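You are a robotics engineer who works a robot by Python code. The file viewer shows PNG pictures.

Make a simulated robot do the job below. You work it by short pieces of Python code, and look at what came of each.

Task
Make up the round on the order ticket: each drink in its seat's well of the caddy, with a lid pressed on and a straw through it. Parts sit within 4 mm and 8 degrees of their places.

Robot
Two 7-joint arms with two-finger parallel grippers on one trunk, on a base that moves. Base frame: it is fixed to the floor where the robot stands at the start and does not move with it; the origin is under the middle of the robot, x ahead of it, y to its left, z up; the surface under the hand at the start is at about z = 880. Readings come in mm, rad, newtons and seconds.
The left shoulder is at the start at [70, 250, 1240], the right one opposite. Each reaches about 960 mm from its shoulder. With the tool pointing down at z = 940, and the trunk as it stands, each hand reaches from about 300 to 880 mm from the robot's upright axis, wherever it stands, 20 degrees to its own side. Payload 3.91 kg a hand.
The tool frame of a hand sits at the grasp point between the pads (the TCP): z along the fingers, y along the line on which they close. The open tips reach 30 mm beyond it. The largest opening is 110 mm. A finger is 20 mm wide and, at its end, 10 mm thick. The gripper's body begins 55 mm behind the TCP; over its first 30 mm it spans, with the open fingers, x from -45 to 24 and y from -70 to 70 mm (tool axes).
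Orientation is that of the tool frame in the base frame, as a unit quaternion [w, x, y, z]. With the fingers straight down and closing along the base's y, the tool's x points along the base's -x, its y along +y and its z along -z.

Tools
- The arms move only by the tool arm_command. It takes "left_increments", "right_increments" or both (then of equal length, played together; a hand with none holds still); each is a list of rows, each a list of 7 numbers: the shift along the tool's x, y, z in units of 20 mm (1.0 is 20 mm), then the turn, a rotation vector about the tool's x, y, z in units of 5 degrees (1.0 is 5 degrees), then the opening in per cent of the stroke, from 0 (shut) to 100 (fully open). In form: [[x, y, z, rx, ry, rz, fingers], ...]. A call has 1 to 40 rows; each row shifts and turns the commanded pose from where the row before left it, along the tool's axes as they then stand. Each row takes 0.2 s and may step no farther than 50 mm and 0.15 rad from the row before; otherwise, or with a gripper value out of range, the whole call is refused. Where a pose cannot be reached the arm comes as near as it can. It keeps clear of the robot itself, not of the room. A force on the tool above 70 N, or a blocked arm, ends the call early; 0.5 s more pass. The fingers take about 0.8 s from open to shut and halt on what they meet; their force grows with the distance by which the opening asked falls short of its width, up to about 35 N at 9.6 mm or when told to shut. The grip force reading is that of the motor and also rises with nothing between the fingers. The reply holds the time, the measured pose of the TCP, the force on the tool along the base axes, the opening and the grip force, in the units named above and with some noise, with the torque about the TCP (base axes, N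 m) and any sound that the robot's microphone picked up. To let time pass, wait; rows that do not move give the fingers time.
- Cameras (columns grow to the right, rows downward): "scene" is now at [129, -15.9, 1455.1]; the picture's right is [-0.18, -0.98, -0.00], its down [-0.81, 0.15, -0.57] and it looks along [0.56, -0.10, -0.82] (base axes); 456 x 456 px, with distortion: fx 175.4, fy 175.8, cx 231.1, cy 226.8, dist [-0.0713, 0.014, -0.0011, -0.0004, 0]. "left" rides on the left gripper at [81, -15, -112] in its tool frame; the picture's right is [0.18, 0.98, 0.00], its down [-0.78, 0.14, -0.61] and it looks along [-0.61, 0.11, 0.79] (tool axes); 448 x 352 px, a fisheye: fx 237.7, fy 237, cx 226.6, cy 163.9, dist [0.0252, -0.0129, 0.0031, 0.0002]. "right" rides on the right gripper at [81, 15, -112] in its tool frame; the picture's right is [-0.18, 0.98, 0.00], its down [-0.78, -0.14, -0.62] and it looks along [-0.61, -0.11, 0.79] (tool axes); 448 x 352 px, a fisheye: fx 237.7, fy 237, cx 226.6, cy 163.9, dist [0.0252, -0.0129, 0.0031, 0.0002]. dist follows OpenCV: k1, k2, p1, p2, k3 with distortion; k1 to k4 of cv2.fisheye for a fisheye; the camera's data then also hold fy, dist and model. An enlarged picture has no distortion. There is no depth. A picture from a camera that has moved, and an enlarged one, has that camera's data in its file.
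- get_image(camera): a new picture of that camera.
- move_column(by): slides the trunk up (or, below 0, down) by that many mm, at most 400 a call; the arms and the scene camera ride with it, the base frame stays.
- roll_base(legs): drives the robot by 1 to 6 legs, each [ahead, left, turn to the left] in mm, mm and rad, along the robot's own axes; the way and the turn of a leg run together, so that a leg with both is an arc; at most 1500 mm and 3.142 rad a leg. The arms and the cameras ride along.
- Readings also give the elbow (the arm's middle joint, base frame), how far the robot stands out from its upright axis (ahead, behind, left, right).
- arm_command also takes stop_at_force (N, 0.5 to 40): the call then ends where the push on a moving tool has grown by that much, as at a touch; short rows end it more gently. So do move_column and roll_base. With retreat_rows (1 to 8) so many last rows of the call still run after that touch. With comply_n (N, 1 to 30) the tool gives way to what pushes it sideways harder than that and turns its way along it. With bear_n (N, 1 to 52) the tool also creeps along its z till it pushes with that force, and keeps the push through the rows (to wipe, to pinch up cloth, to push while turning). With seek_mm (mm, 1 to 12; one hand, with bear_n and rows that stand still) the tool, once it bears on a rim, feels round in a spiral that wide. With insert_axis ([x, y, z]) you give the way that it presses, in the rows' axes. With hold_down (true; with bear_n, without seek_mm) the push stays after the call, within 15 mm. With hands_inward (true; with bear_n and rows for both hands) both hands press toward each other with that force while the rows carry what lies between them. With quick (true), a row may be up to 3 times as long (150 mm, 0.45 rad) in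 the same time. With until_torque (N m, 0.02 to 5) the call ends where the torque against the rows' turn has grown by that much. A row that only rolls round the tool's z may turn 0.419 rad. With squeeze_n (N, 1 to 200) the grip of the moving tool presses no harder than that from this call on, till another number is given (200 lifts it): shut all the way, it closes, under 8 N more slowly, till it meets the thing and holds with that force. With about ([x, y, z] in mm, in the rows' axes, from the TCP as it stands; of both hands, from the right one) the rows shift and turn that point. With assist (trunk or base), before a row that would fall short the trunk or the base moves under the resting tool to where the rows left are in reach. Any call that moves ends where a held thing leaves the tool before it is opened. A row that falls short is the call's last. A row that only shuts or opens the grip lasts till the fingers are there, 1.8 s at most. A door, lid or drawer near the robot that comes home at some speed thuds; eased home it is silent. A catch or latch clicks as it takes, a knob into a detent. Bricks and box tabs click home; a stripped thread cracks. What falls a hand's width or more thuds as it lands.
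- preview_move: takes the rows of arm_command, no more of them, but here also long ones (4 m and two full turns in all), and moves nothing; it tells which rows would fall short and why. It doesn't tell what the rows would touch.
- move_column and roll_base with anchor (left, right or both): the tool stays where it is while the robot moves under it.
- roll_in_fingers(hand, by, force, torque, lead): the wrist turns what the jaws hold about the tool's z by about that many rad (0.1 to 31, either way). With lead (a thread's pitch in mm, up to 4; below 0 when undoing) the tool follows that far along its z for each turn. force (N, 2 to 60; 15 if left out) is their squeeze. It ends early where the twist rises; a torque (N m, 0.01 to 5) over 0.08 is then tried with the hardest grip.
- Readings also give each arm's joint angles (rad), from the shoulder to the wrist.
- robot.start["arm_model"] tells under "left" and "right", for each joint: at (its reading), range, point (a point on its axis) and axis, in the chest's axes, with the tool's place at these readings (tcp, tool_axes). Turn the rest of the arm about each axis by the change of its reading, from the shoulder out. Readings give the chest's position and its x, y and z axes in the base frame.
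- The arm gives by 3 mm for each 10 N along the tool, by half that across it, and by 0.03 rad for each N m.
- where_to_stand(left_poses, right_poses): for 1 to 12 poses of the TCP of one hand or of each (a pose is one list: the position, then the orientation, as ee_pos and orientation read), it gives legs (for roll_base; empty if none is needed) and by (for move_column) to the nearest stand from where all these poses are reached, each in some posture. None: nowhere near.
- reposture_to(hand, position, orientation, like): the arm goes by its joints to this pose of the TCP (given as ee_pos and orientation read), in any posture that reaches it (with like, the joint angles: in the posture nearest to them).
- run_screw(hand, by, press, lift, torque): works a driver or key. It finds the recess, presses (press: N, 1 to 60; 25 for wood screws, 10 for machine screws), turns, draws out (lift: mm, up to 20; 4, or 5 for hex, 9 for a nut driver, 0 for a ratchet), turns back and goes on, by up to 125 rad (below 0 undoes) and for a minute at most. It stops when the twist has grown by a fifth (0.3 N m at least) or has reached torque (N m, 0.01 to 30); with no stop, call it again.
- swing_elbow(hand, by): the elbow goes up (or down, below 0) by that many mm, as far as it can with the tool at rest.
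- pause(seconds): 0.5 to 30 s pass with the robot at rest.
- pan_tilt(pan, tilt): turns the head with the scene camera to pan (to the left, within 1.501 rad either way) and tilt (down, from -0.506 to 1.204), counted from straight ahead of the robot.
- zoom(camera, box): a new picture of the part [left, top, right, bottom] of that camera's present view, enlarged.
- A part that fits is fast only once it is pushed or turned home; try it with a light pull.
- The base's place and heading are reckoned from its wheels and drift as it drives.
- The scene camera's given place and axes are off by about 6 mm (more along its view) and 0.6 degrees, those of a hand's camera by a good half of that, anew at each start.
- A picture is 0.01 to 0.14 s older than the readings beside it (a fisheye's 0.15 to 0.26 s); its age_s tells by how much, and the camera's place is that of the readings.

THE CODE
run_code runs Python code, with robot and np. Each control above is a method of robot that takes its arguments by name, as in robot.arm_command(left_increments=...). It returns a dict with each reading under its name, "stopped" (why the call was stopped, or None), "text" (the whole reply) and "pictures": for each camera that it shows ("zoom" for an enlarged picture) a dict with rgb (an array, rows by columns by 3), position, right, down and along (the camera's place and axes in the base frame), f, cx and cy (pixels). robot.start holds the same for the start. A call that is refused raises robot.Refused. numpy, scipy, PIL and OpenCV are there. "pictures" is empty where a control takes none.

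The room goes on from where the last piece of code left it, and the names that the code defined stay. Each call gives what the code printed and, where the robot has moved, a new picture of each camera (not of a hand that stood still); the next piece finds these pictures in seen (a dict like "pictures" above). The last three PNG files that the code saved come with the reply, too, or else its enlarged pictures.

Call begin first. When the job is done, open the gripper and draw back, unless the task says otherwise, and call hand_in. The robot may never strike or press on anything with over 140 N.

Request:
begin()

```text
The code runs in /workdir/runs/start0.
clock: 0.0
left_ee_pos: [495.4, -77.1, 1229.7]
left_orientation: [0.0, 0.0, 1.0, 0.001]
left_wrist_force: [0.4, -0.2, 0.7]
left_torque: [-0.01, 0.0, 0.0]
left_opening: 110.0
left_grip_force: 0.1
left_joint angles: [1.738, 0.117, -1.288, 1.614, -1.386, 1.861, -1.595]
left_elbow: [464.4, 278.4, 1311.2]
right_ee_pos: [404.5, -413.2, 1214.0]
right_orientation: [-0.001, 0.0, 1.0, 0.001]
right_wrist_force: [-0.5, 0.2, -0.2]
right_torque: [-0.01, 0.03, -0.03]
right_opening: 110.0
right_grip_force: 0.1
right_joint angles: [0.016, 2.021, 0.218, 2.149, 2.07, -1.508, 0.609]
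right_elbow: [85.6, -606.5, 1417.0]
trunk travel left (down, up): [-675.0, 265.0]
robot x, y, heading: [3.4, 0.5, 0.002]
stands out: [547.0, 290.0, 343.0, 697.0]
chest position: [3.9, -1.6, 1239.8]
chest axes: [[1.0, 0.0, -0.0032], [0.0, 1.0, 0.0018], [0.0032, -0.0018, 1.0]]
head pan, tilt: [-0.178, 0.958]
at 0 s; pictures: scene, right, left
```

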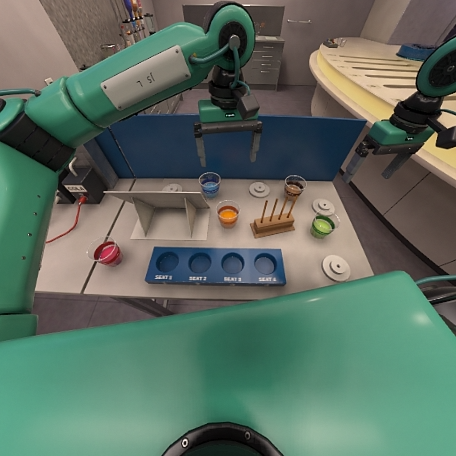

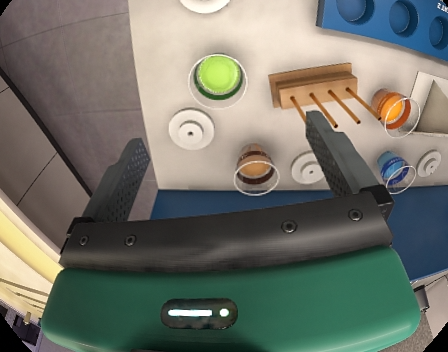

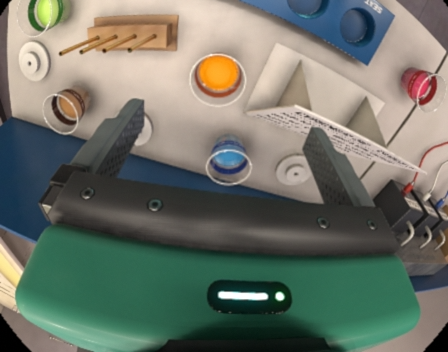

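```python
import json
s=robot.start
print({k:(v if k not in('pictures','text') else None) for k,v in s.items()})
for c,p in s['pictures'].items():
    print(c,{k:v for k,v in p.items() if k!='rgb'})
z=robot.zoom(camera='scene',box=[80,150,240,310])
z=robot.zoom(camera='scene',box=[210,150,370,310])
z=robot.zoom(camera='left',box=[240,40,440,200])
```

```text
{'stopped': None, 'text': None, 'clock': 0.0, 'left_ee_pos': [495.4, -77.1, 1229.7], 'left_orientation': [0.0, 0.0, 1.0, 0.001], 'left_wrist_force': [0.4, -0.2, 0.7], 'left_torque': [-0.01, 0.0, 0.0], 'left_opening': 110.0, 'left_grip_force': 0.1, 'left_joint angles': [1.738, 0.117, -1.288, 1.614, -1.386, 1.861, -1.595], 'left_elbow': [464.4, 278.4, 1311.2], 'right_ee_pos': [404.5, -413.2, 1214.0], 'right_orientation': [-0.001, 0.0, 1.0, 0.001], 'right_wrist_force': [-0.5, 0.2, -0.2], 'right_torque': [-0.01, 0.03, -0.03], 'right_opening': 110.0, 'right_grip_force': 0.1, 'right_joint angles': [0.016, 2.021, 0.218, 2.149, 2.07, -1.508, 0.609], 'right_elbow': [85.6, -606.5, 1417.0], 'trunk travel left (down, up)': [-675.0, 265.0], 'robot x, y, heading': [3.4, 0.5, 0.002], 'stands out': [547.0, 290.0, 343.0, 697.0], 'chest position': [3.9, -1.6, 1239.8], 'chest axes': [[1.0, 0.0, -0.0032], [0.0, 1.0, 0.0018], [0.0032, -0.0018, 1.0]], 'head pan, tilt': [-0.178, 0.958], 'pictures': None, 'arm_model': {'left': {'at': [1.73852, 0.11764, -1.2884, 1.61408, -1.38649, 1.86017, -1.59471], 'range': [[-1.15192, 2.96706], [-0.40143, 2.56563], [-2.56563, 2.56563], [0.03491, 2.51327], [-2.86234, 2.86234], [-2.00713, 2.00713], [-3.00197, 3.00197]], 'point': [[66.0, 176.6, 0.2], [66.0, 252.2, 0.1], [183.5, 266.3, 20.3], [458.8, 280.2, 73.5], [480.9, 168.3, 111.2], [486.2, -72.5, 183.6], [486.6, -72.7, 128.6]], 'axis': [[0.0, -1.0, 0.0018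], [-0.1701, 0.0017, 0.9854], [-0.9786, -0.1176, -0.1687], [0.1956, -0.2783, -0.9404], [-0.0212, 0.9575, -0.2878], [0.9997, 0.0239, 0.0059], [-0.0059, 0.0023, 1.0]], 'slides': [False, False, False, False, False, False, False], 'tcp': [487.4, -73.0, -6.4], 'tool_axes': [[-1.0, -0.0001, -0.0059], [-0.0001, 1.0, -0.0023], [0.0059, -0.0023, -1.0]]}, 'right': {'at': [0.01658, 2.02092, 0.21852, 2.14867, 2.07048, -1.50866, 0.60842], 'range': [[-1.15192, 2.96706], [-0.40143, 2.56563], [-2.56563, 2.56563], [0.03491, 2.51327], [-2.86234, 2.86234], [-2.00713, 2.00713], [-3.00197, 3.00197]], 'point': [[66.0, -172.2, 0.9], [66.0, -247.8, 1.0], [65.0, -355.8, 53.4], [82.0, -605.8, 179.9], [189.5, -552.2, 182.6], [395.6, -408.6, 167.7], [395.9, -408.8, 112.7]], 'axis': [[0.0, -1.0, 0.0018], [-0.9998, 0.0, -0.0197], [-0.0086, -0.8996, 0.4366], [-0.2341, 0.4263, 0.8738], [0.819, 0.5707, -0.059], [0.5719, -0.8203, 0.005], [0.0053, -0.0024, -1.0]], 'slides': [False, False, False, False, False, False, False], 'tcp': [396.6, -409.1, -22.3], 'tool_axes': [[-1.0, -0.0005, -0.0053], [-0.0005, 1.0, -0.0024], [0.0053, -0.0024, -1.0]]}}}
scene {'position': array([ 129. ,  -15.9, 1455.1]), 'right': array([-0.1773, -0.9841, -0.0012]), 'down': array([-0.8074,  0.1462, -0.5716]), 'along': array([ 0.5627, -0.1004, -0.8205]), 'f': 175.4, 'cx': 231.1, 'cy': 226.8, 'fy': 175.8, 'dist': array([-0.0713,  0.014 , -0.0011, -0.0004,  0.    ]), 'model': 'radial', 'age_s': 0.032}
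right {'position': array([ 323.7, -398.8, 1325.4]), 'right': array([0.177 , 0.9842, 0.0021]), 'down': array([ 0.776 , -0.141 ,  0.6147]), 'along': array([ 0.6054, -0.1072, -0.7887]), 'f': 237.7, 'cx': 226.6, 'cy': 163.9, 'fy': 237.0, 'dist': array([ 0.0252, -0.0129,  0.0031,  0.0002]), 'model': 'fisheye', 'age_s': 0.205}
left {'position': array([ 415.6,  -91.9, 1340.6]), 'right': array([-0.1778,  0.9841,  0.003 ]), 'down': array([0.777 , 0.1385, 0.6141]), 'along': array([ 0.6039,  0.1115, -0.7893]), 'f': 237.7, 'cx': 226.6, 'cy': 163.9, 'fy': 237.0, 'dist': array([ 0.0252, -0.0129,  0.0031,  0.0002]), 'model': 'fisheye', 'age_s': 0.171}
at 0 s; pictures: 002_zoom.png, 003_zoom.png, 004_zoom.png
```

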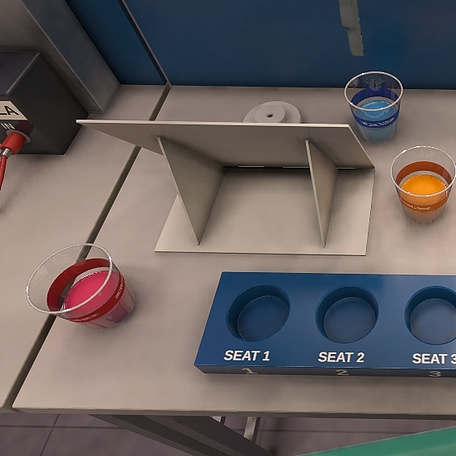

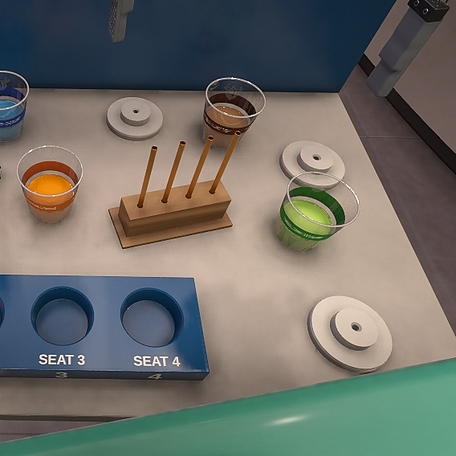

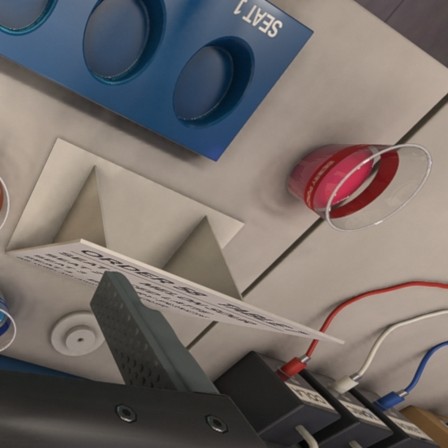

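```python
import cv2, numpy as np, time
from scipy.spatial.transform import Rotation as Rot
from PIL import Image
np.set_printoptions(precision=3,suppress=True,linewidth=160)
def Rcam(p): 
    return np.array([p['right'],p['down'],p['along']],float).T
def Kmat(p): return np.array([[p['f'],0,p['cx']],[0,p.get('fy',p['f']),p['cy']],[0,0,1.]])
def rays(p,uv):
    uv=np.array(uv,float).reshape(-1,1,2)
    m=p.get('model'); d=p.get('dist')
    if d is None or m is None or not np.any(d):
        n=(uv.reshape(-1,2)-[p['cx'],p['cy']])/[p['f'],p.get('fy',p['f'])]
    elif m=='fisheye':
        n=cv2.fisheye.undistortPoints(uv,Kmat(p),np.array(d,float)).reshape(-1,2)
    else:
        n=cv2.undistortPointsIter(uv,Kmat(p),np.array(d,float),None,None,(cv2.TERM_CRITERIA_COUNT|cv2.TERM_CRITERIA_EPS,100,1e-9)).reshape(-1,2)
    r=np.c_[n,np.ones(len(n))]@Rcam(p).T
    return r/np.linalg.norm(r,axis=1)[:,None]
def onz(p,uv,z):
    r=rays(p,uv); o=np.array(p['position'],float)
    return o+r*((z-o[2])/r[:,2])[:,None]
def proj(p,P):
    P=np.array(P,float).reshape(-1,3)
    c=(P-np.array(p['position']))@Rcam(p)
    m=p.get('model'); d=p.get('dist')
    if d is None or m is None or not np.any(d):
        return c[:,:2]/c[:,2:]*[p['f'],p.get('fy',p['f'])]+[p['cx'],p['cy']]
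    if m=='fisheye':
        return cv2.fisheye.projectPoints(c.reshape(-1,1,3),np.zeros(3),np.zeros(3),Kmat(p),np.array(d,float))[0].reshape(-1,2)
    return cv2.projectPoints(c.reshape(-1,1,3),np.zeros(3),np.zeros(3),Kmat(p),np.array(d,float))[0].reshape(-1,2)
def tri(obs):
    A=np.zeros((3,3));b=np.zeros(3);L=[]
    for p,uv in obs:
        r=rays(p,uv)[0];o=np.array(p['position'],float)
        M=np.eye(3)-np.outer(r,r);A+=M;b+=M@o;L.append((M,o))
    X=np.linalg.solve(A,b)
    return X,[round(float(np.linalg.norm(M@(X-o))),1) for M,o in L]
S0=robot.start['pictures']
sc=S0['scene'];L0=S0['left'];R0=S0['right']
print(z.keys(), {k:v for k,v in z['pictures']['zoom'].items() if k!='rgb'})
for n,uv in dict(w1=(167,262),w2=(199,262),w3=(233,262),w4=(265,262)).items(): print(n,onz(sc,uv,915))
for n,uv in dict(red=(110,256),blue=(210,190),orange=(228,220),brown=(291,196),green=(320,232),lidA=(172,189),lidB=(259,190),lidC=(323,208),lidD=(336,268),tick1=(131,239),tick2=(207,239),tick3=(210,208),edge1=(83,293),edge2=(333,181),edge3=(373,275)).items(): print(n,onz(sc,uv,880))
print('orange rim',tri([(sc,(228,209)),(L0,(217,80)),(R0,(402,117))]))
print('green rim',tri([(sc,(324,221)),(R0,(217,81))]))
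print('blue rim',tri([(sc,(209.5,179)),(L0,(229,166)),(R0,(401,179))]))
print('brown rim',tri([(sc,(295.5,182)),(L0,(61,113)),(R0,(256,178))]))
print('lidC',tri([(sc,(323,205.5)),(L0,(30,61)),(R0,(190,132))]))
print('ticket corner',tri([(sc,(103,191)),(L0,(426,174))]),tri([(sc,(201,193)),(L0,(296,105))]))
```

```text
dict_keys(['stopped', 'text', '1.39 times; it has an f, cx and cy of its own', 'pictures']) {'position': array([ 415.6,  -91.9, 1340.6]), 'right': array([-0.178,  0.984,  0.003]), 'down': array([0.777, 0.139, 0.614]), 'along': array([ 0.604,  0.112, -0.789]), 'f': 329.8, 'cx': -19.0, 'cy': 325.1, 'age_s': 0.171}
w1 [[396.98  153.364 915.   ]]
w2 [[378.834  47.682 915.   ]]
w3 [[359.12  -63.095 915.   ]]
w4 [[ 339.913 -167.284  915.   ]]
red [[473.478 377.495 880.   ]]
blue [[747.917 -26.016 880.   ]]
orange [[559.09  -79.767 880.   ]]
brown [[ 643.762 -388.117  880.   ]]
green [[ 435.262 -430.344  880.   ]]
lidA [[788.695 151.757 880.   ]]
lidB [[ 707.018 -252.673  880.   ]]
lidC [[ 550.103 -502.887  880.   ]]
lidD [[ 283.629 -418.474  880.   ]]
tick1 [[535.669 307.901 880.   ]]
tick2 [[484.023  14.328 880.   ]]
tick3 [[636.948 -14.007 880.   ]]
edge1 [[347.571 443.72  880.   ]]
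edge2 [[ 707.881 -642.207  880.   ]]
edge3 [[ 232.678 -538.169  880.   ]]
orange rim (array([541.019, -82.443, 966.601]), [4.6, 6.0, 3.7])
green rim (array([ 450.788, -435.93 ,  927.21 ]), [3.1, 3.1])
blue rim (array([715.687, -32.094, 967.131]), [4.2, 7.9, 5.2])
brown rim (array([ 643.909, -392.019,  961.127]), [6.3, 7.3, 5.9])
lidC (array([ 550.252, -510.436,  897.154]), [12.7, 9.3, 7.5])
ticket corner (array([ 561.703,  290.815, 1102.783]), [3.1, 3.1]) (array([ 504.159,    4.316, 1099.209]), [0.4, 0.4])
at 0 s; pictures: none, as the robot has not moved
```

```python
ST={k:v for k,v in robot.start.items()}
GR={'left':100.,'right':100.}
def upd(r):
    for k,v in r.items():
        if k not in('pictures','text'): ST[k]=v
    return r
def q2R(q): return Rot.from_quat([q[1],q[2],q[3],q[0]]).as_matrix()
def R2q(R):
    x,y,z,w=Rot.from_matrix(R).as_quat(); return [float(w),float(x),float(y),float(z)]
def pose(h): return np.array(ST[h+'_ee_pos'],float),q2R(ST[h+'_orientation'])
RD=np.diag([-1.,1,-1])
def Rz(d): return Rot.from_euler('z',d,degrees=True).as_matrix()
def Ry(d): return Rot.from_euler('y',d,degrees=True).as_matrix()
def Rx(d): return Rot.from_euler('x',d,degrees=True).as_matrix()
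def down(yaw=0,tilt=0):
    # tilt>0: fingers point forward (away from the camera side)
    return Rz(yaw)@Ry(-tilt)@RD
def mkrows(p0,R0,p1,R1,g,step=25.,rstep=0.1,n=None,ease=False):
    p0=np.array(p0,float);p1=np.array(p1,float)
    rv=Rot.from_matrix(R0.T@R1).as_rotvec()
    if n is None: n=max(1,int(np.ceil(max(np.linalg.norm(p1-p0)/step,np.linalg.norm(rv)/rstep)-1e-9)))
    w=np.ones(n)
    if ease and n>=2:
        w=np.r_[.3,.7,np.ones(n-1),.7,.3]
    w=w/w.sum()
    rows=[];R=R0.copy()
    for wi in w:
        d=R.T@((p1-p0)*wi)
        rows.append([*(d/20.),*(np.degrees(rv*wi)/5.),g])
        R=R@Rot.from_rotvec(rv*wi).as_matrix()
    return [[float(x) for x in r] for r in rows]
def brief(h,r=None):
    p,R=pose(h)
    print(h,'t',ST['clock'],'p',p,'z-ax',R[:,2],'y-ax',R[:,1],'F',ST[h+'_wrist_force'],'T',ST[h+'_torque'],'open',ST[h+'_opening'],'gf',ST[h+'_grip_force'],'| stopped:',r.get('stopped') if r else None)
    if r:
        for k in r:
            if k not in KNOWN: print('   ',k,':',r[k])
KNOWN=set(robot.start.keys())
def cmd(h,rows,**kw):
    r=upd(robot.arm_command(**{h+'_increments':rows},**kw)); GR[h]=rows[-1][6]; return r
def goto(h,p=None,R=None,g=None,step=25.,rstep=0.1,ease=False,quiet=False,**kw):
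    p0,R0=pose(h)
    if p is None:p=p0
    if R is None:R=R0
    if g is None:g=GR[h]
    rows=mkrows(p0,R0,p,R,g,step,rstep,ease=ease)
    for i in range(0,len(rows),40):
        r=cmd(h,rows[i:i+40],**kw)
        if r['stopped']:break
    if not quiet: brief(h,r)
    return r
def prev(h,wps,g=None):
    p0,R0=pose(h);rows=[]
    for p,R in wps:
        rows+=mkrows(p0,R0,p,R,GR[h] if g is None else g,step=150,rstep=0.5);p0,R0=np.array(p,float),R
    r=robot.preview_move(**{h+'_increments':rows}); print(r['text']); return r
def save(img,name,scale=1):
    im=Image.fromarray(np.asarray(img,np.uint8))
    if scale!=1: im=im.resize((int(im.width*scale),int(im.height*scale)),Image.BICUBIC)
    im.save(name)
r=rays(sc,[(250,115),(365,120),(150,115)]);print(r)
print(onz(sc,[(250,178),(333,181)],880))
for rr in r:
    n=np.array([np.cos(np.radians(-10)),np.sin(np.radians(-10)),0]); t=(n@(onz(sc,[(333,181)],880)[0]-sc['position']))/(n@rr); print(sc['position']+t*rr)
prev('left',[([620,130,1260],down(-10,0)),([620,130,1260],down(-100,0))])
prev('left',[([620,130,1260],down(-10,0)),([620,130,1260],down(80,0)),([620,130,1260],down(170,0))])
prev('left',[([620,130,1260],down(-10,0)),([620,130,1260],down(-100,0)),([620,130,1260],down(-190,0))])
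```

```text
[[ 0.892 -0.254 -0.373]
 [ 0.652 -0.69  -0.314]
 [ 0.915  0.214 -0.342]]
[[ 797.807 -231.546  880.   ]
 [ 707.881 -642.207  880.   ]]
[ 785.332 -202.961 1180.9  ]
[ 709.91  -630.697 1175.019]
[ 847.96   152.223 1186.337]
left hand would fall short: row 5, 6 (row 5: joint 6, 7 at its end (1 is at the shoulder); short by 2.0 mm and 0.436 rad; another posture of the arm reaches the last pose; with assist the robot looks for a place from which the rows are in reach)
every row is in reach
left hand would fall short: row 5, 6, 7, 8, 9, 10 (row 5: joint 6, 7 at its end (1 is at the shoulder); short by 2.0 mm and 0.436 rad; another posture of the arm reaches the last pose; with assist the robot looks for a place from which the rows are in reach)
at 0 s; pictures: scene
```

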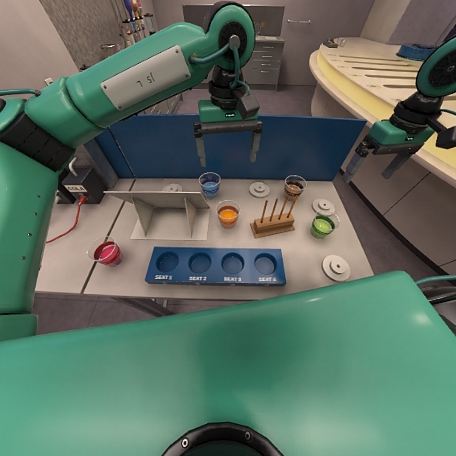

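```python
r=goto('left',[600,110,1270],down(20,0),step=35,rstep=0.12)
prev('left',[([650,120,1270],down(90,0)),([700,120,1270],down(160,-15))])
r=goto('left',[650,120,1270],down(90,0),step=35,rstep=0.12)
r=goto('left',[700,120,1270],down(160,-15),step=35,rstep=0.12)
print(r['text'])
```

```text
left t 2.5 p [ 599.5  110.5 1269.4] z-ax [-0.003 -0.005 -1.   ] y-ax [-0.344  0.939 -0.003] F [0.0, -0.8, -0.2] T [-0.01, 0.0, -0.02] open 110.0 gf 0.1 | stopped: None
    left joints allow a turn about the tool's z of : [1.222, -5.061]
every row is in reach
left t 5.2 p [ 649.9  119.3 1271.1] z-ax [-0.001  0.004 -1.   ] y-ax [-1.    -0.003  0.001] F [-0.2, 0.4, -0.7] T [-0.02, 0.02, -0.01] open 110.0 gf 0.0 | stopped: None
    left joints allow a turn about the tool's z of : [2.269, -4.014]
left t 7.7 p [ 699.4  121.5 1270.9] z-ax [ 0.248 -0.087 -0.965] y-ax [-0.345 -0.939 -0.005] F [-0.2, -0.3, 0.6] T [-0.01, 0.02, 0.02] open 110.0 gf 0.0 | stopped: None
    left joints allow a turn about the tool's z of : [3.491, -2.793]
clock: 7.7
left_ee_pos: [699.4, 121.5, 1270.9]
left_orientation: [0.021, 0.976, -0.174, 0.131]
left_wrist_force: [-0.2, -0.3, 0.6]
left_torque: [-0.01, 0.02, 0.02]
left_opening: 110.0
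left_grip_force: 0.0
left_joint angles: [2.054, 0.456, -1.777, 1.347, -1.29, 1.449, 0.518]
left_elbow: [395.0, 409.0, 1406.2]
right_ee_pos: [404.6, -413.1, 1213.9]
right_orientation: [-0.001, 0.0, 1.0, 0.001]
right_wrist_force: [0.6, -0.4, 0.3]
right_torque: [-0.01, 0.01, -0.02]
right_opening: 110.0
right_grip_force: 0.1
right_joint angles: [0.017, 2.018, 0.216, 2.147, 2.07, -1.51, 0.606]
right_elbow: [87.7, -607.5, 1418.7]
left joints allow a turn about the tool's z of: [3.491, -2.793]
trunk travel left (down, up): [-675.0, 265.0]
robot x, y, heading: [3.4, 0.5, 0.002]
stands out: [770.0, 290.0, 487.0, 697.0]
chest position: [4.2, -1.8, 1240.5]
chest axes: [[1.0, 0.0, -0.0033], [0.0, 1.0, 0.0011], [0.0033, -0.0011, 1.0]]
head pan, tilt: [-0.178, 0.958]
at 8 s; pictures: scene, left
```

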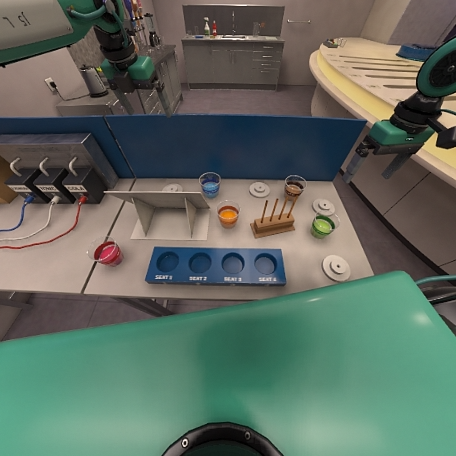

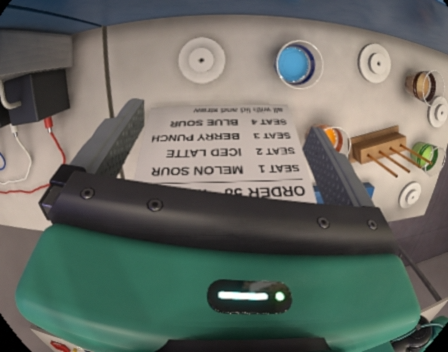

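```python
L1=seen['left']; SC1=seen['scene']
def Z(cam,box,name=None,rot=0,scale=1):
    z=robot.zoom(camera=cam,box=[int(b) for b in box])['pictures']['zoom']
    if name: save(np.rot90(z['rgb'],rot),name,scale)
    return z
zt=Z('left',[125,60,335,230],'t.png',2,2)
z2=Z('left',[165,15,335,115],'t2.png',2,2)
```

```text
at 8 s; pictures: t.png, t2.png
```

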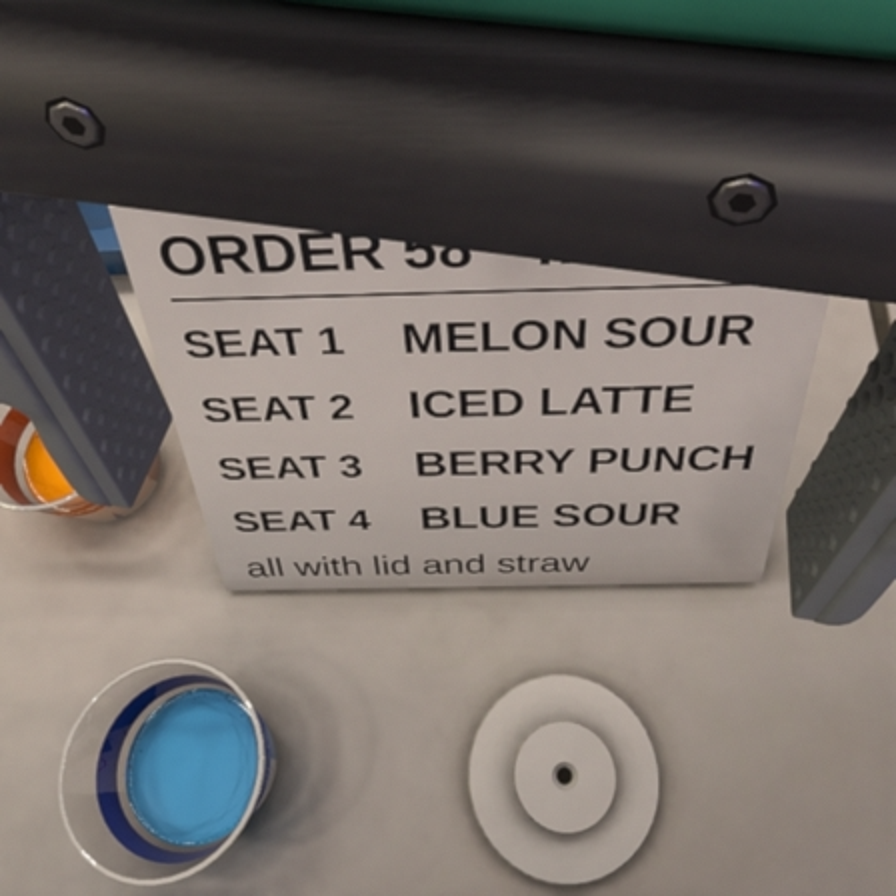

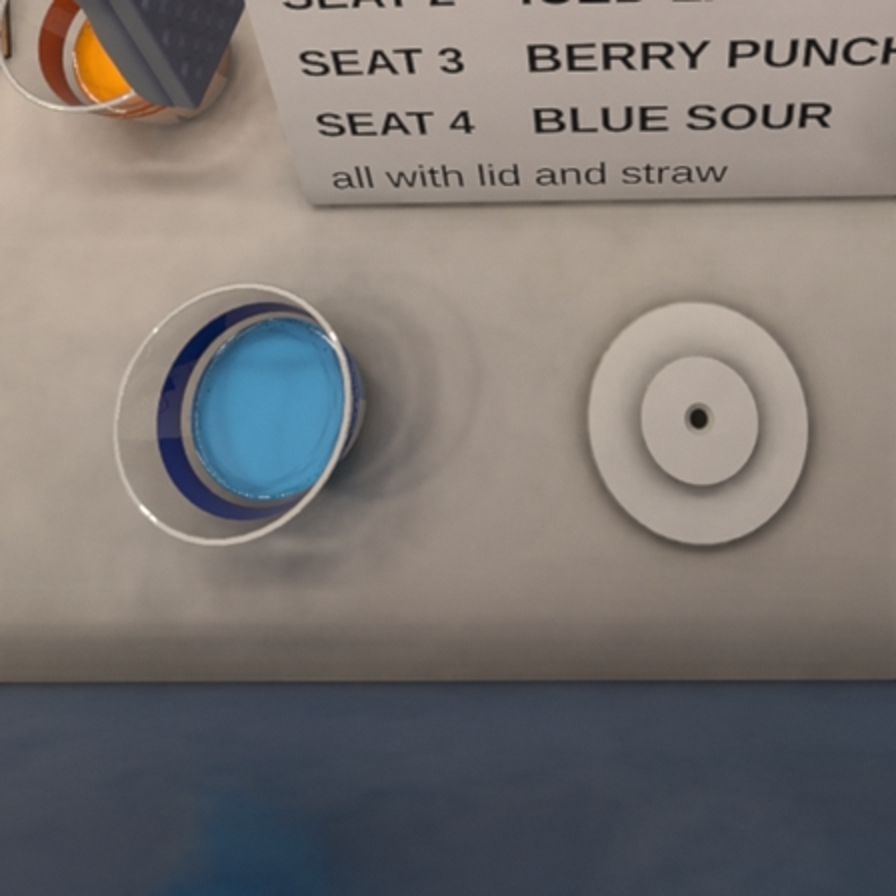

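```python
ims=[]
for c in [(107,254),(210,185),(228,214),(294,189),(322,227),(336,267)]:
    z=Z('scene',[c[0]-20,c[1]-20,c[0]+20,c[1]+20]); ims.append(z['rgb']); print(z['f'],z['rgb'].shape)
save(np.vstack([np.hstack(ims[:3]),np.hstack(ims[3:])]),'cups.png')
```

```text
1783.0 (456, 456, 3)
1972.4 (456, 456, 3)
1994.4 (456, 456, 3)
1917.2 (456, 456, 3)
1880.8 (456, 456, 3)
1812.0 (456, 456, 3)
at 8 s; pictures: cups.png
```

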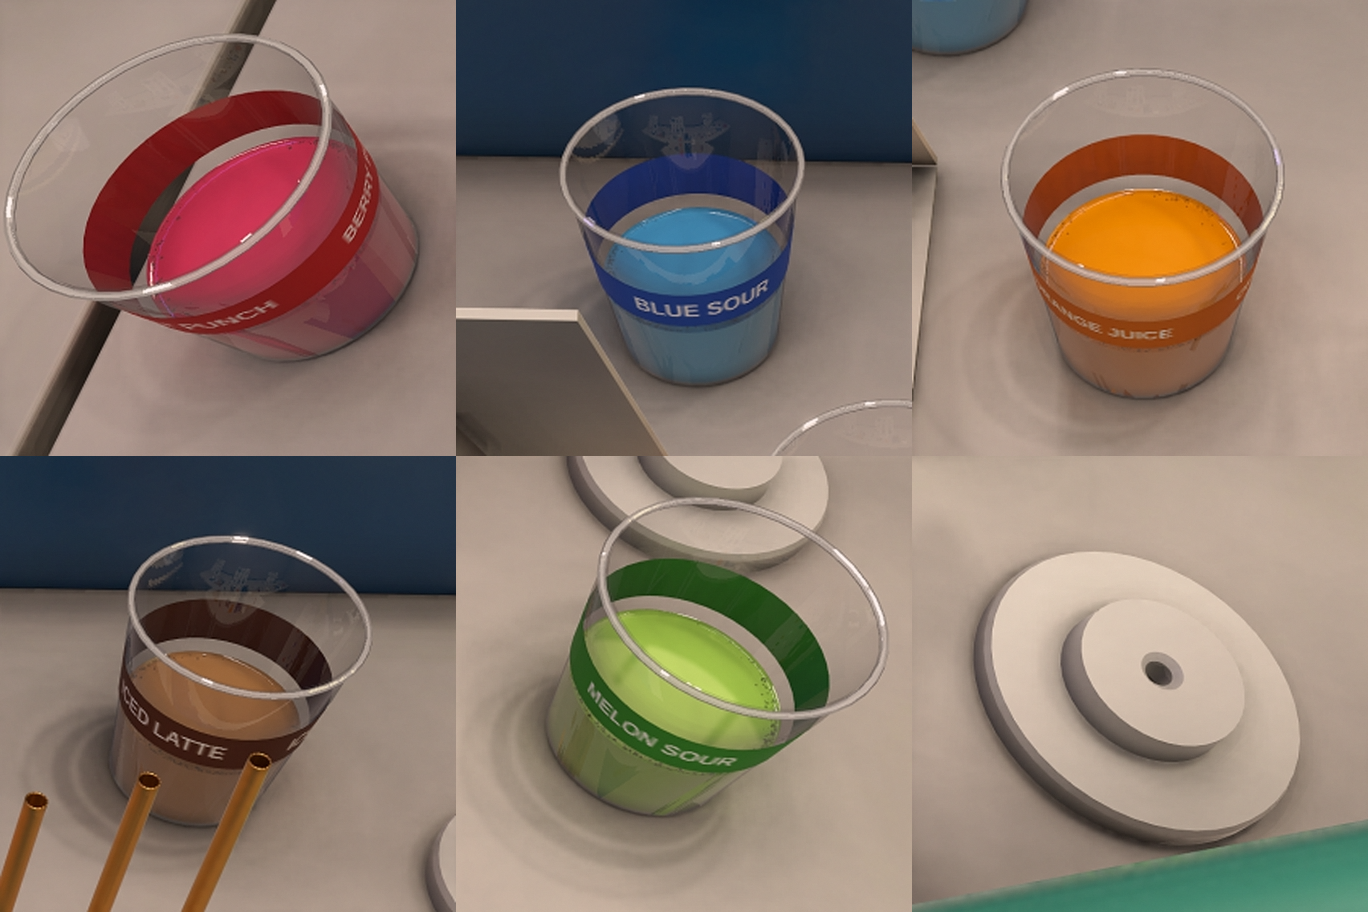

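```python
def pic(cam):
    r=robot.get_image(camera=cam); upd({k:v for k,v in r.items() if k in KNOWN}); return r['pictures'][cam]
def zoomat(cam,full,P,half):
    uv=proj(full,P)[0]; H,W=full['rgb'].shape[:2]
    l=int(round(min(max(uv[0]-half,0),W-2*half)));t=int(round(min(max(uv[1]-half,0),H-2*half)))
    z=dict(robot.zoom(camera=cam,box=[l,t,l+2*half,t+2*half])['pictures']['zoom'])
    z['rawaxes']=(z['position'],z['right'],z['down'],z['along'])
    if np.abs(np.array(z['along'])-full['along']).max()<0.004:
        for k in('position','right','down','along'): z[k]=full[k]
    else: print('zoom axes differ')
    return z
def visible(full,P,hand=True,m=15):
    c=(np.array(P)-full['position'])@Rcam(full)
    if c[2]<0.45*np.linalg.norm(c):return False
    u,v=proj(full,P)[0];H,W=full['rgb'].shape[:2]
    return m<u<W-m and m<v<(200 if hand else H-m)
def mosaic(ims,name,cols=3,size=None):
    ims=[np.asarray(i) for i in ims]
    if size: ims=[cv2.resize(i,(size,int(size*i.shape[0]/i.shape[1])),interpolation=cv2.INTER_AREA if size<i.shape[1] else cv2.INTER_CUBIC) for i in ims]
    h=max(i.shape[0] for i in ims);w=max(i.shape[1] for i in ims)
    cols=min(cols,len(ims));rows=-(-len(ims)//cols)
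    M=np.zeros((rows*h,cols*w,3),np.uint8)
    for k,i in enumerate(ims): M[k//cols*h:k//cols*h+i.shape[0],k%cols*w:k%cols*w+i.shape[1]]=i
    save(M,name)
r=robot.get_image(camera='left');print(r.keys())
L=pic('left')
for k in range(3):
    L=pic('left');print(L['position'],L['along'],L['right'],ST['clock'])
LID={'A':np.array([770,150,900.]),'B':np.array([690,-245,900.]),'C':np.array([537,-487,900.]),'D':np.array([278,-404,900.])}
print(onz(L,[(201.5,60.5),(374,62),(441,112),(412,194)],900))
R_=pic('right');print(onz(R_,[(190,132),(310,172),(431,166)],900))
```

```text
dict_keys(['stopped', 'text', 'taken', 'pictures'])
[ 751.2  118.6 1399.2] [-0.39   0.029 -0.92 ] [-0.176 -0.983  0.044] 7.7
[ 751.2  118.6 1399.2] [-0.39   0.029 -0.92 ] [-0.176 -0.983  0.044] 7.7
[ 751.2  118.6 1399.2] [-0.39   0.029 -0.92 ] [-0.176 -0.983  0.044] 7.7
[[ 774.352  144.02   900.   ]
 [ 729.677 -253.202  900.   ]
 [ 581.248 -524.882  900.   ]
 [ 318.911 -435.315  900.   ]]
[[ 553.31  -515.983  900.   ]
 [ 710.617 -261.277  900.   ]
 [ 768.918  153.018  900.   ]]
at 8 s; pictures: none, as the robot has not moved
```

```python
LID={'A':np.array([772,147,900.]),'B':np.array([712,-256,900.]),'C':np.array([555,-512,900.]),'D':np.array([290,-415,900.])}
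VIEWS=[]
def survey(cam,feats,half=None,hand=None,mm=75):
    full=pic(cam); V={'cam':cam,'full':full,'z':{}}
    if cam!='scene': V['tcp']=pose(cam)
    for n,P in feats.items():
        if visible(full,P,cam!='scene'):
            d=np.linalg.norm(np.array(P)-full['position'])
            hf=half or int(np.clip(full['f']*mm/d,25,150))
            V['z'][n]=zoomat(cam,full,P,hf)
    VIEWS.append(V); return V
ims=[]
for c in('scene','left','right'):
    V=survey(c,LID,mm=90)
    print(c,list(V['z']))
    ims+=[z['rgb'] for z in V['z'].values()]
mosaic(ims,'m.png',4,340)
```

```text
scene ['A', 'B', 'C', 'D']
left ['A', 'B']
right ['A', 'B', 'C']
at 8 s; pictures: m.png
```

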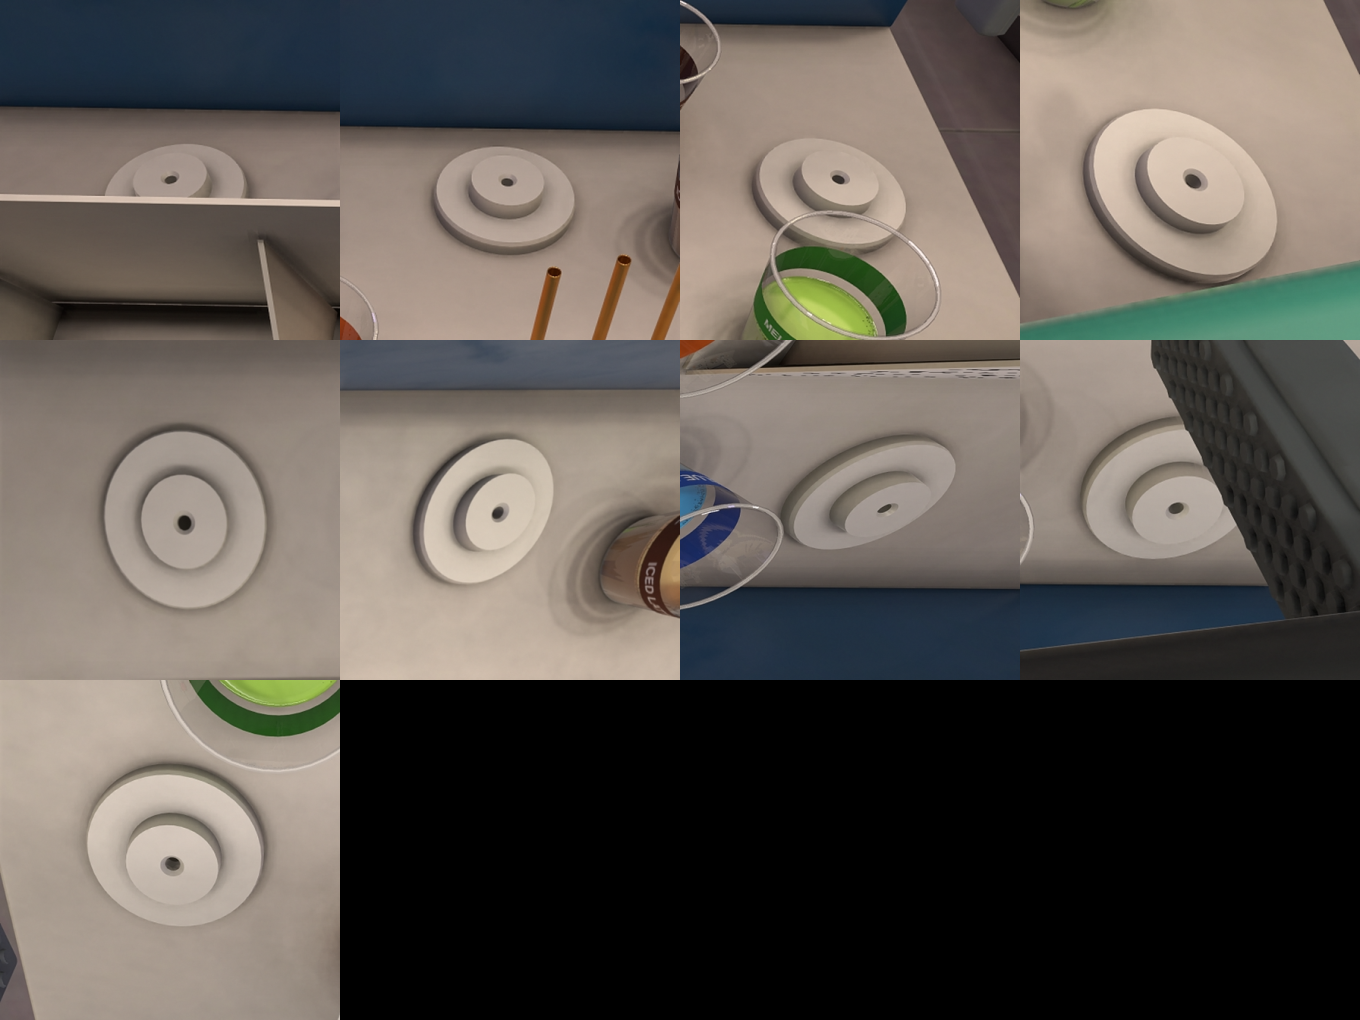

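```python
def darkspot(z,near,rad,dbg=False):
    g=cv2.cvtColor(z['rgb'],cv2.COLOR_RGB2GRAY).astype(np.float32)
    s=z['f']*4.0/np.linalg.norm(np.array(z['position'])-near)   # px per 4 mm
    d=cv2.GaussianBlur(g,(0,0),s*0.6)/ (cv2.GaussianBlur(g,(0,0),s*2.0)+1)
    uv=proj(z,near)[0]; yy,xx=np.mgrid[:g.shape[0],:g.shape[1]]
    m=np.hypot(xx-uv[0],yy-uv[1])<rad*s/4
    if not m.any(): return None
    d[~m]=9; y,x=np.unravel_index(d.argmin(),d.shape)
    w=np.hypot(xx-x,yy-y)<s*2.2
    bg=np.percentile(g[w],70); mn=np.percentile(g[w],2)
    mask=((g<mn+0.5*(bg-mn))&w).astype(np.uint8)
    n,lab=cv2.connectedComponents(mask)
    if n<2: return None
    k=np.argmax([(lab==i).sum() for i in range(1,n)])+1
    pts=np.c_[xx[lab==k],yy[lab==k]].astype(np.int32)
    hull=cv2.convexHull(pts);M=cv2.moments(hull)
    if M['m00']==0: return None
    return np.array([M['m10']/M['m00'],M['m01']/M['m00']])
def detect(V,feats,rad=20):
    V.setdefault('uv',{})
    for n,z in V['z'].items():
        if n in feats:
            uv=darkspot(z,feats[n],rad)
            if uv is not None: V['uv'][n]=uv
for V in VIEWS: detect(V,LID,20); print(V['cam'],V['uv'])
for n in LID:
    o=[(V['z'][n],V['uv'][n]) for V in VIEWS if n in V['uv']]
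    if len(o)>1: print(n,tri(o))
    print('   ',[onz(z,uv,900)[0] for z,uv in o])
```

```text
scene {'A': array([228.676, 240.891]), 'B': array([223.987, 244.057]), 'C': array([212.138, 240.176]), 'D': array([231.73 , 242.825])}
left {'A': array([242.735, 240.619]), 'B': array([161.246, 267.235])}
right {'A': array([269.729, 221.662]), 'B': array([205.369, 221.112]), 'C': array([227.256, 241.705])}
A (array([770.718, 148.041, 900.702]), [4.1, 6.0, 4.8])
    [array([765.461, 148.108, 900.   ]), array([775.028, 143.864, 900.   ]), array([772.99 , 156.263, 900.   ])]
B (array([ 711.229, -253.512,  893.02 ]), [2.2, 5.8, 5.6])
    [array([ 702.636, -252.29 ,  900.   ]), array([ 709.   , -242.386,  900.   ]), array([ 711.735, -257.055,  900.   ])]
C (array([ 569.254, -522.613,  876.327]), [1.1, 1.1])
    [array([ 550.018, -501.804,  900.   ]), array([ 557.456, -515.884,  900.   ])]
    [array([ 282.862, -414.409,  900.   ])]
at 8 s; pictures: none, as the robot has not moved
```

```python
LID={'A':np.array([771,148,898.]),'B':np.array([710,-253,898.]),'C':np.array([556,-511,898.]),'D':np.array([288,-417,898.])}
ims=[]
for p,R in [([690,0,1250],down(150,-30)),([640,40,1220],down(100,-20)),([620,0,1200],down(50,-20)),([660,60,1200],down(0,-20)),([600,-100,1180],down(-10,-10)),([520,-120,1200],down(-45,0))]:
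    r=goto('left',p,R,step=35,rstep=0.12)
    if r['stopped']:break
    robot.pause(seconds=0.5)
    V=survey('left',LID,mm=65);detect(V,LID,15);print(V['uv'])
    for n,z in V['z'].items():
        im=z['rgb'].copy()
        if n in V['uv']: cv2.drawMarker(im,tuple(int(round(x)) for x in V['uv'][n]),(255,0,0),cv2.MARKER_CROSS,10,1)
        ims.append(im)
mosaic(ims,'m.png',5,280)
```

```text
left t 9.0 p [ 690.3   -0.3 1248.5] z-ax [ 0.43  -0.255 -0.866] y-ax [-0.5   -0.866  0.007] F [-0.2, 0.5, -1.4] T [0.0, 0.02, 0.0] open 110.0 gf 0.2 | stopped: None
    left joints allow a turn about the tool's z of : [3.491, -2.443]
{'A': array([223.702, 234.969]), 'B': array([242.106, 209.066]), 'C': array([177.495, 262.23 ])}
left t 11.5 p [ 638.    40.  1222.2] z-ax [ 0.06  -0.332 -0.941] y-ax [-0.986 -0.169 -0.003] F [0.7, -0.4, 0.7] T [0.02, -0.02, 0.0] open 110.0 gf 0.1 | stopped: None
    left joints allow a turn about the tool's z of : [2.618, -3.84]
{'A': array([259.883, 205.064])}
left t 13.9 p [ 622.3   -1.6 1200.2] z-ax [-0.223 -0.262 -0.939] y-ax [-0.764  0.645  0.002] F [0.5, -0.4, 0.5] T [0.03, 0.01, -0.01] open 110.0 gf 0.1 | stopped: None
    left joints allow a turn about the tool's z of : [1.745, -4.712]
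{'B': array([254.195, 262.765])}
left t 16.4 p [ 659.8   61.8 1200.1] z-ax [-0.344 -0.002 -0.939] y-ax [-0.002  1.    -0.002] F [0.3, 0.6, 0.2] T [0.01, -0.01, 0.02] open 110.0 gf 0.0 | stopped: None
    left joints allow a turn about the tool's z of : [0.698, -5.585]
{'A': array([227.898, 179.636]), 'B': array([225.999, 219.818])}
left t 18.9 p [ 597.4 -101.1 1179.9] z-ax [-0.169  0.029 -0.985] y-ax [ 0.17   0.985 -0.001] F [-1.1, 0.3, -0.1] T [0.01, 0.02, -0.05] open 110.0 gf 0.0 | stopped: None
    left joints allow a turn about the tool's z of : [0.873, -5.585]
{'A': array([186.976, 258.605]), 'B': array([201.249, 196.465]), 'C': array([244.667, 264.515])}
left t 21.6 p [ 522.1 -119.9 1198.2] z-ax [ 0.003  0.001 -1.   ] y-ax [0.704 0.71  0.003] F [0.3, 0.7, -0.6] T [0.0, 0.0, 0.01] open 110.0 gf 0.0 | stopped: None
    left joints allow a turn about the tool's z of : [0.524, -5.76]
{'A': array([199.577, 218.303]), 'B': array([204.546, 206.633]), 'C': array([253.55 , 217.474]), 'D': array([286.079, 236.545])}
at 22 s; pictures: scene, left, m.png
```

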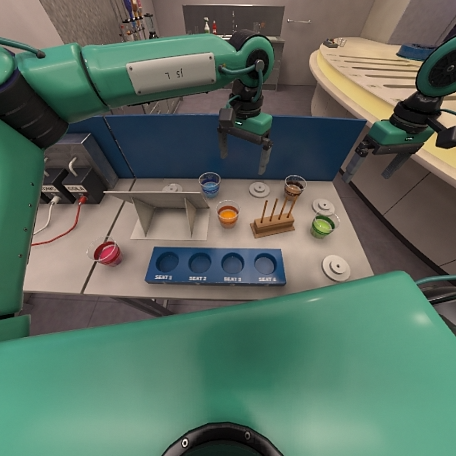

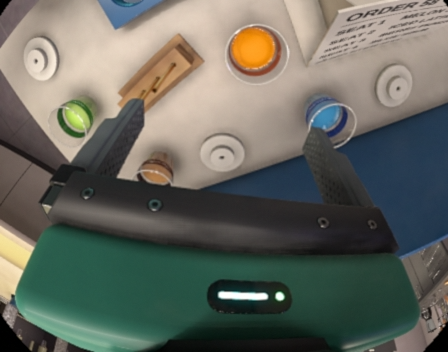

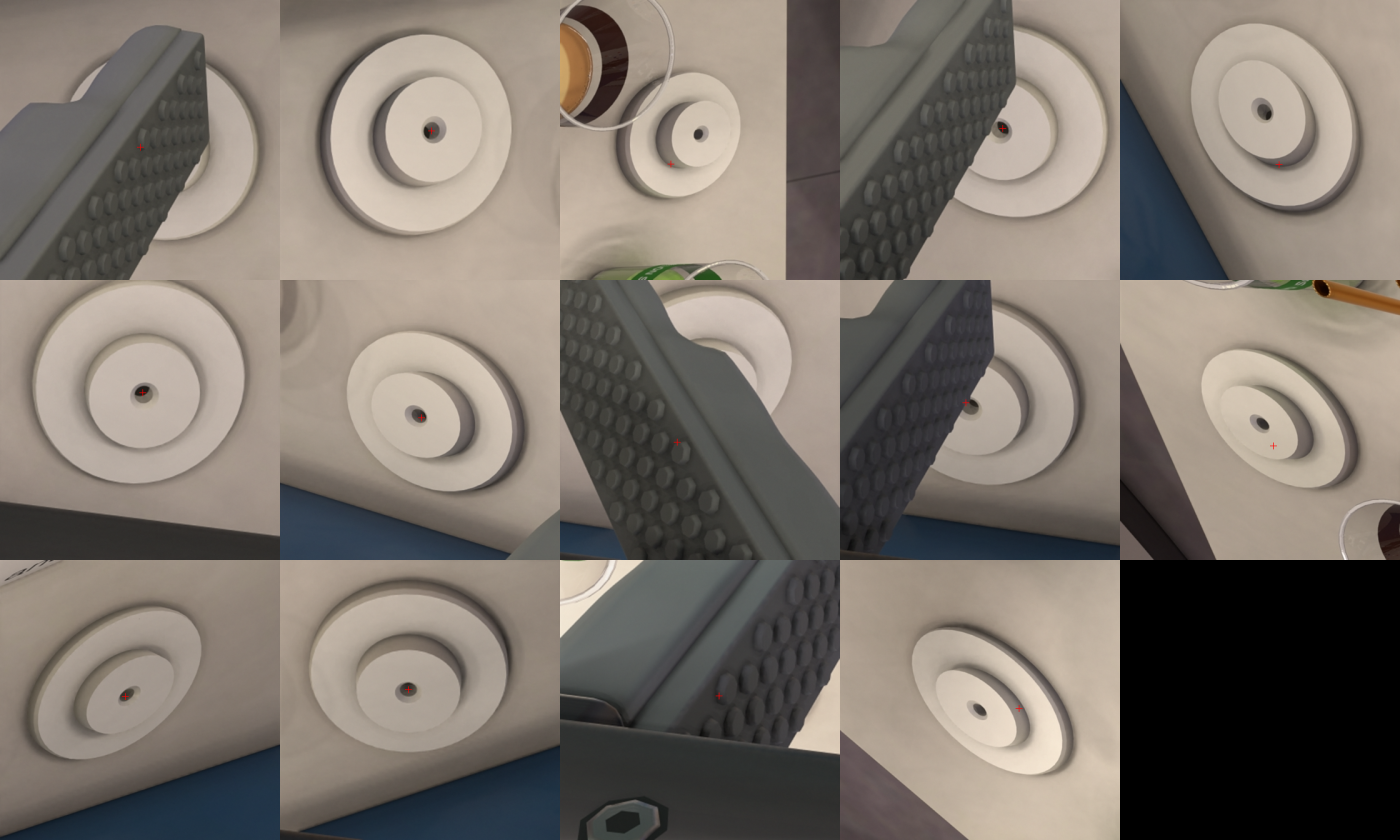

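```python
from scipy.ndimage import map_coordinates
from scipy.optimize import least_squares, minimize
def rectify(z,c,half,res=0.25):
    n=int(2*half/res); a=(np.arange(n)-(n-1)/2)*res
    X,Y=np.meshgrid(-a,-a,indexing='ij')   # rows: +x up; cols: +y left
    P=np.c_[c[0]+X.ravel(),c[1]+Y.ravel(),np.full(n*n,c[2])]
    uv=proj(z,P).astype(np.float32).reshape(n,n,2)
    return cv2.remap(z['rgb'],uv[...,0],uv[...,1],cv2.INTER_CUBIC)
def gray(z):
    if 'g' not in z: z['g']=cv2.GaussianBlur(z['rgb'].astype(np.float32).mean(2),(0,0),1.0)
    return z['g']
def samp(z,P):
    uv=proj(z,P); return map_coordinates(gray(z),[uv[:,1],uv[:,0]],order=1,cval=np.nan)
TH=np.linspace(0,2*np.pi,90,endpoint=False);U=np.c_[np.cos(TH),np.sin(TH),0*TH]
def circ(c,r): return np.array(c)+r*U
def escore(z,c,r,d=0.5,sat=6):
    a=samp(z,circ(c,r-d));b=samp(z,circ(c,r+d))
    return np.nansum(np.tanh(np.abs(a-b)/sat))/len(a)
def draw(z,circs,pts=(),col=(255,0,0)):
    im=z['rgb'].copy()
    for c,r in circs:
        for u,v in proj(z,circ(c,r)): 
            if 0<=u<im.shape[1]-1 and 0<=v<im.shape[0]-1: im[int(round(v)),int(round(u))]=col
    for P in pts: cv2.drawMarker(im,tuple(int(round(x)) for x in proj(z,P)[0]),col,cv2.MARKER_CROSS,10,1)
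    return im
zz=[VIEWS[1]['z']['A'],VIEWS[3]['z']['B'],VIEWS[6]['z']['A'],VIEWS[8]['z']['B'],VIEWS[2]['z']['C'],VIEWS[0]['z']['D']]
cc=[LID[k] for k in 'ABABCD']
mosaic([rectify(z,c,65,0.3) for z,c in zip(zz,cc)],'m.png',3)
```

```text
at 22 s; pictures: m.png
```

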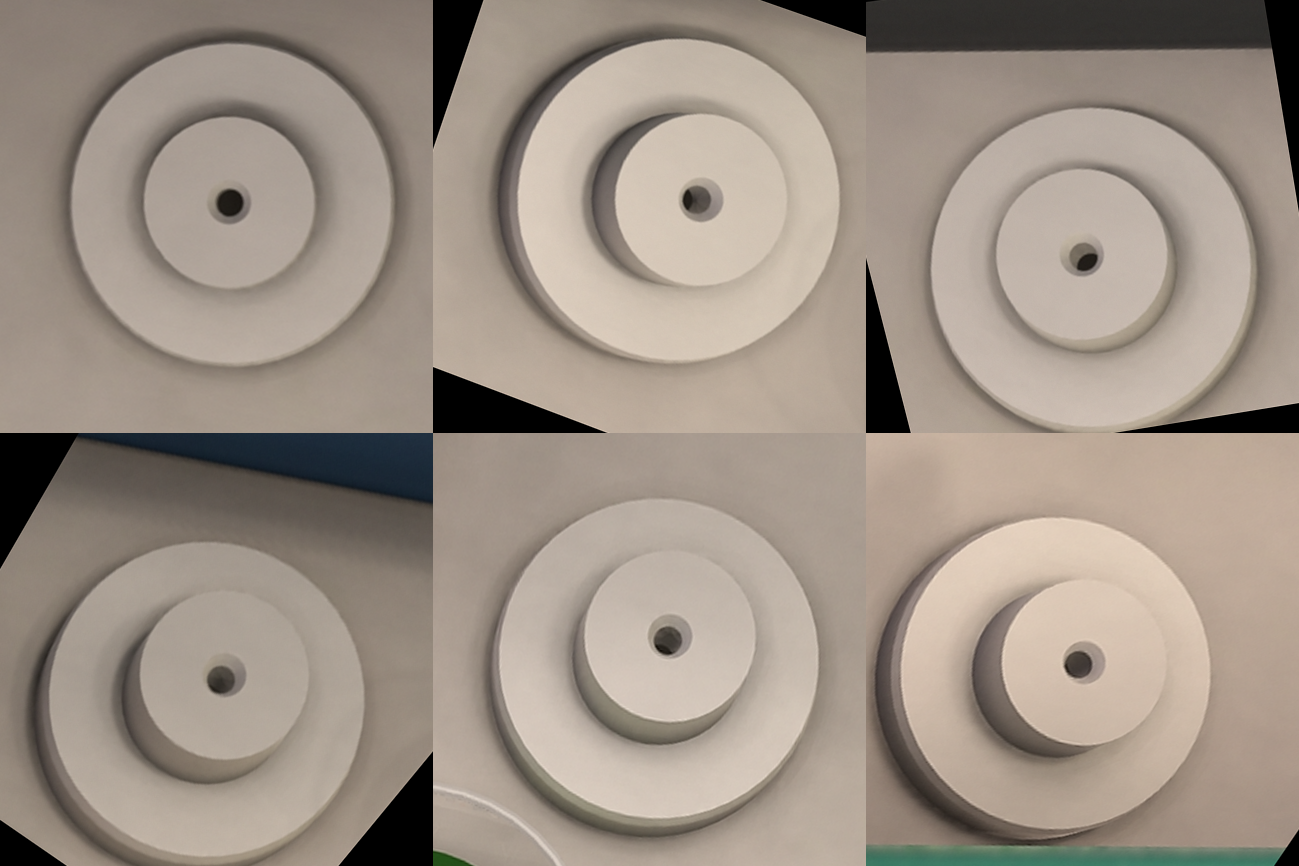

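```python
def sscore(z,c,r,d=0.5,sat=6,sign=1):
    a=samp(z,circ(c,r-d));b=samp(z,circ(c,r+d))
    return np.nansum(np.tanh(sign*(a-b)/sat))/len(a)
LP=dict(rb=25.5,ro=49.5,h=14.,rc=6.4)
def fitlid(z,c0,rad=18):
    c0=np.array(c0,float);res=0.5;half=rad+32
    g=cv2.GaussianBlur(rectify(z,c0,half,res).astype(np.float32).mean(2),(0,0),1.0)
    n=g.shape[0];yy,xx=np.mgrid[:n,:n].astype(np.float32)
    S=np.zeros_like(g)
    for r,sg,w in[(LP['rb'],1,1.),(LP['rc'],-1,0.6)]:
        for t in TH[::2]:
            a=cv2.remap(g,xx+np.float32((r-1)/res*np.cos(t)),yy+np.float32((r-1)/res*np.sin(t)),cv2.INTER_LINEAR)
            b=cv2.remap(g,xx+np.float32((r+1)/res*np.cos(t)),yy+np.float32((r+1)/res*np.sin(t)),cv2.INTER_LINEAR)
            S+=w*np.tanh(sg*(a-b)/6)
    S[np.hypot(xx-(n-1)/2,yy-(n-1)/2)*res>rad]=-1e9
    i,j=np.unravel_index(S.argmax(),S.shape)
    c=c0+[-(i-(n-1)/2)*res,-(j-(n-1)/2)*res,0]
    def f(x):
        cc=np.r_[x[:2],c0[2]]
        return -(sscore(z,cc,x[2],sat=25)+0.5*sscore(z,cc,x[2]*LP['rc']/LP['rb'],sign=-1,sat=25))
    x0=np.r_[c[:2],LP['rb']]
    o=minimize(f,x0,method='Nelder-Mead',options=dict(initial_simplex=np.r_[[x0],x0+0.5*np.eye(3)],xatol=0.02,fatol=1e-4))
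    c=np.r_[o.x[:2],c0[2]];rb=o.x[2]
    return c,rb,sscore(z,c,rb,sat=3)
def detect(V,feats,rad=18,ims=None,thr=0.6):
    V['uv']={}
    for n,z in V['z'].items():
        if n in feats:
            c,rb,s=fitlid(z,feats[n],rad)
            ok=s>thr
            if ok: V['uv'][n]=proj(z,c)[0]
            print(V['cam'],n,c,round(rb,2),round(s,2),ok)
            if ims is not None: ims.append(draw(z,[(c,rb)],[c],(255,0,0) if ok else (0,0,255)))
ims=[]
for V in VIEWS: detect(V,LID,18,ims)
mosaic(ims,'m.png',6,250)
```

```text
scene A [770.178 149.359 898.   ] 25.23 0.71 True
scene B [ 706.976 -254.011  898.   ] 24.89 0.97 True
scene C [ 553.089 -505.383  898.   ] 24.73 0.81 True
scene D [ 284.086 -417.512  898.   ] 24.77 0.97 True
left A [775.151 144.097 898.   ] 25.63 1.0 True
left B [ 714.513 -239.907  898.   ] 27.49 0.27 False
right A [777.146 161.307 898.   ] 25.83 0.85 True
right B [ 715.803 -255.62   898.   ] 25.72 0.96 True
right C [ 559.963 -517.173  898.   ] 25.66 0.99 True
left A [770.439 144.913 898.   ] 25.24 0.25 False
left B [ 715.023 -268.539  898.   ] 25.73 1.0 True
left C [ 561.448 -530.712  898.   ] 25.66 0.9 True
left A [768.878 140.44  898.   ] 25.28 0.47 False
left B [ 705.743 -271.093  898.   ] 25.68 1.0 True
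left A [759.537 148.21  898.   ] 25.64 1.0 True
left B [ 701.769 -266.424  898.   ] 25.61 1.0 True
left A [773.773 135.417 898.   ] 25.09 0.13 False
left B [ 701.729 -262.107  898.   ] 25.4 0.52 False
left C [ 547.22  -525.723  898.   ] 25.74 0.93 True
left A [760.536 155.702 898.   ] 25.49 0.97 True
left B [ 702.266 -255.459  898.   ] 25.31 0.99 True
left C [ 556.399 -508.924  898.   ] 26.0 0.13 False
left D [ 273.039 -428.542  898.   ] 25.5 0.99 True
at 22 s; pictures: m.png
```

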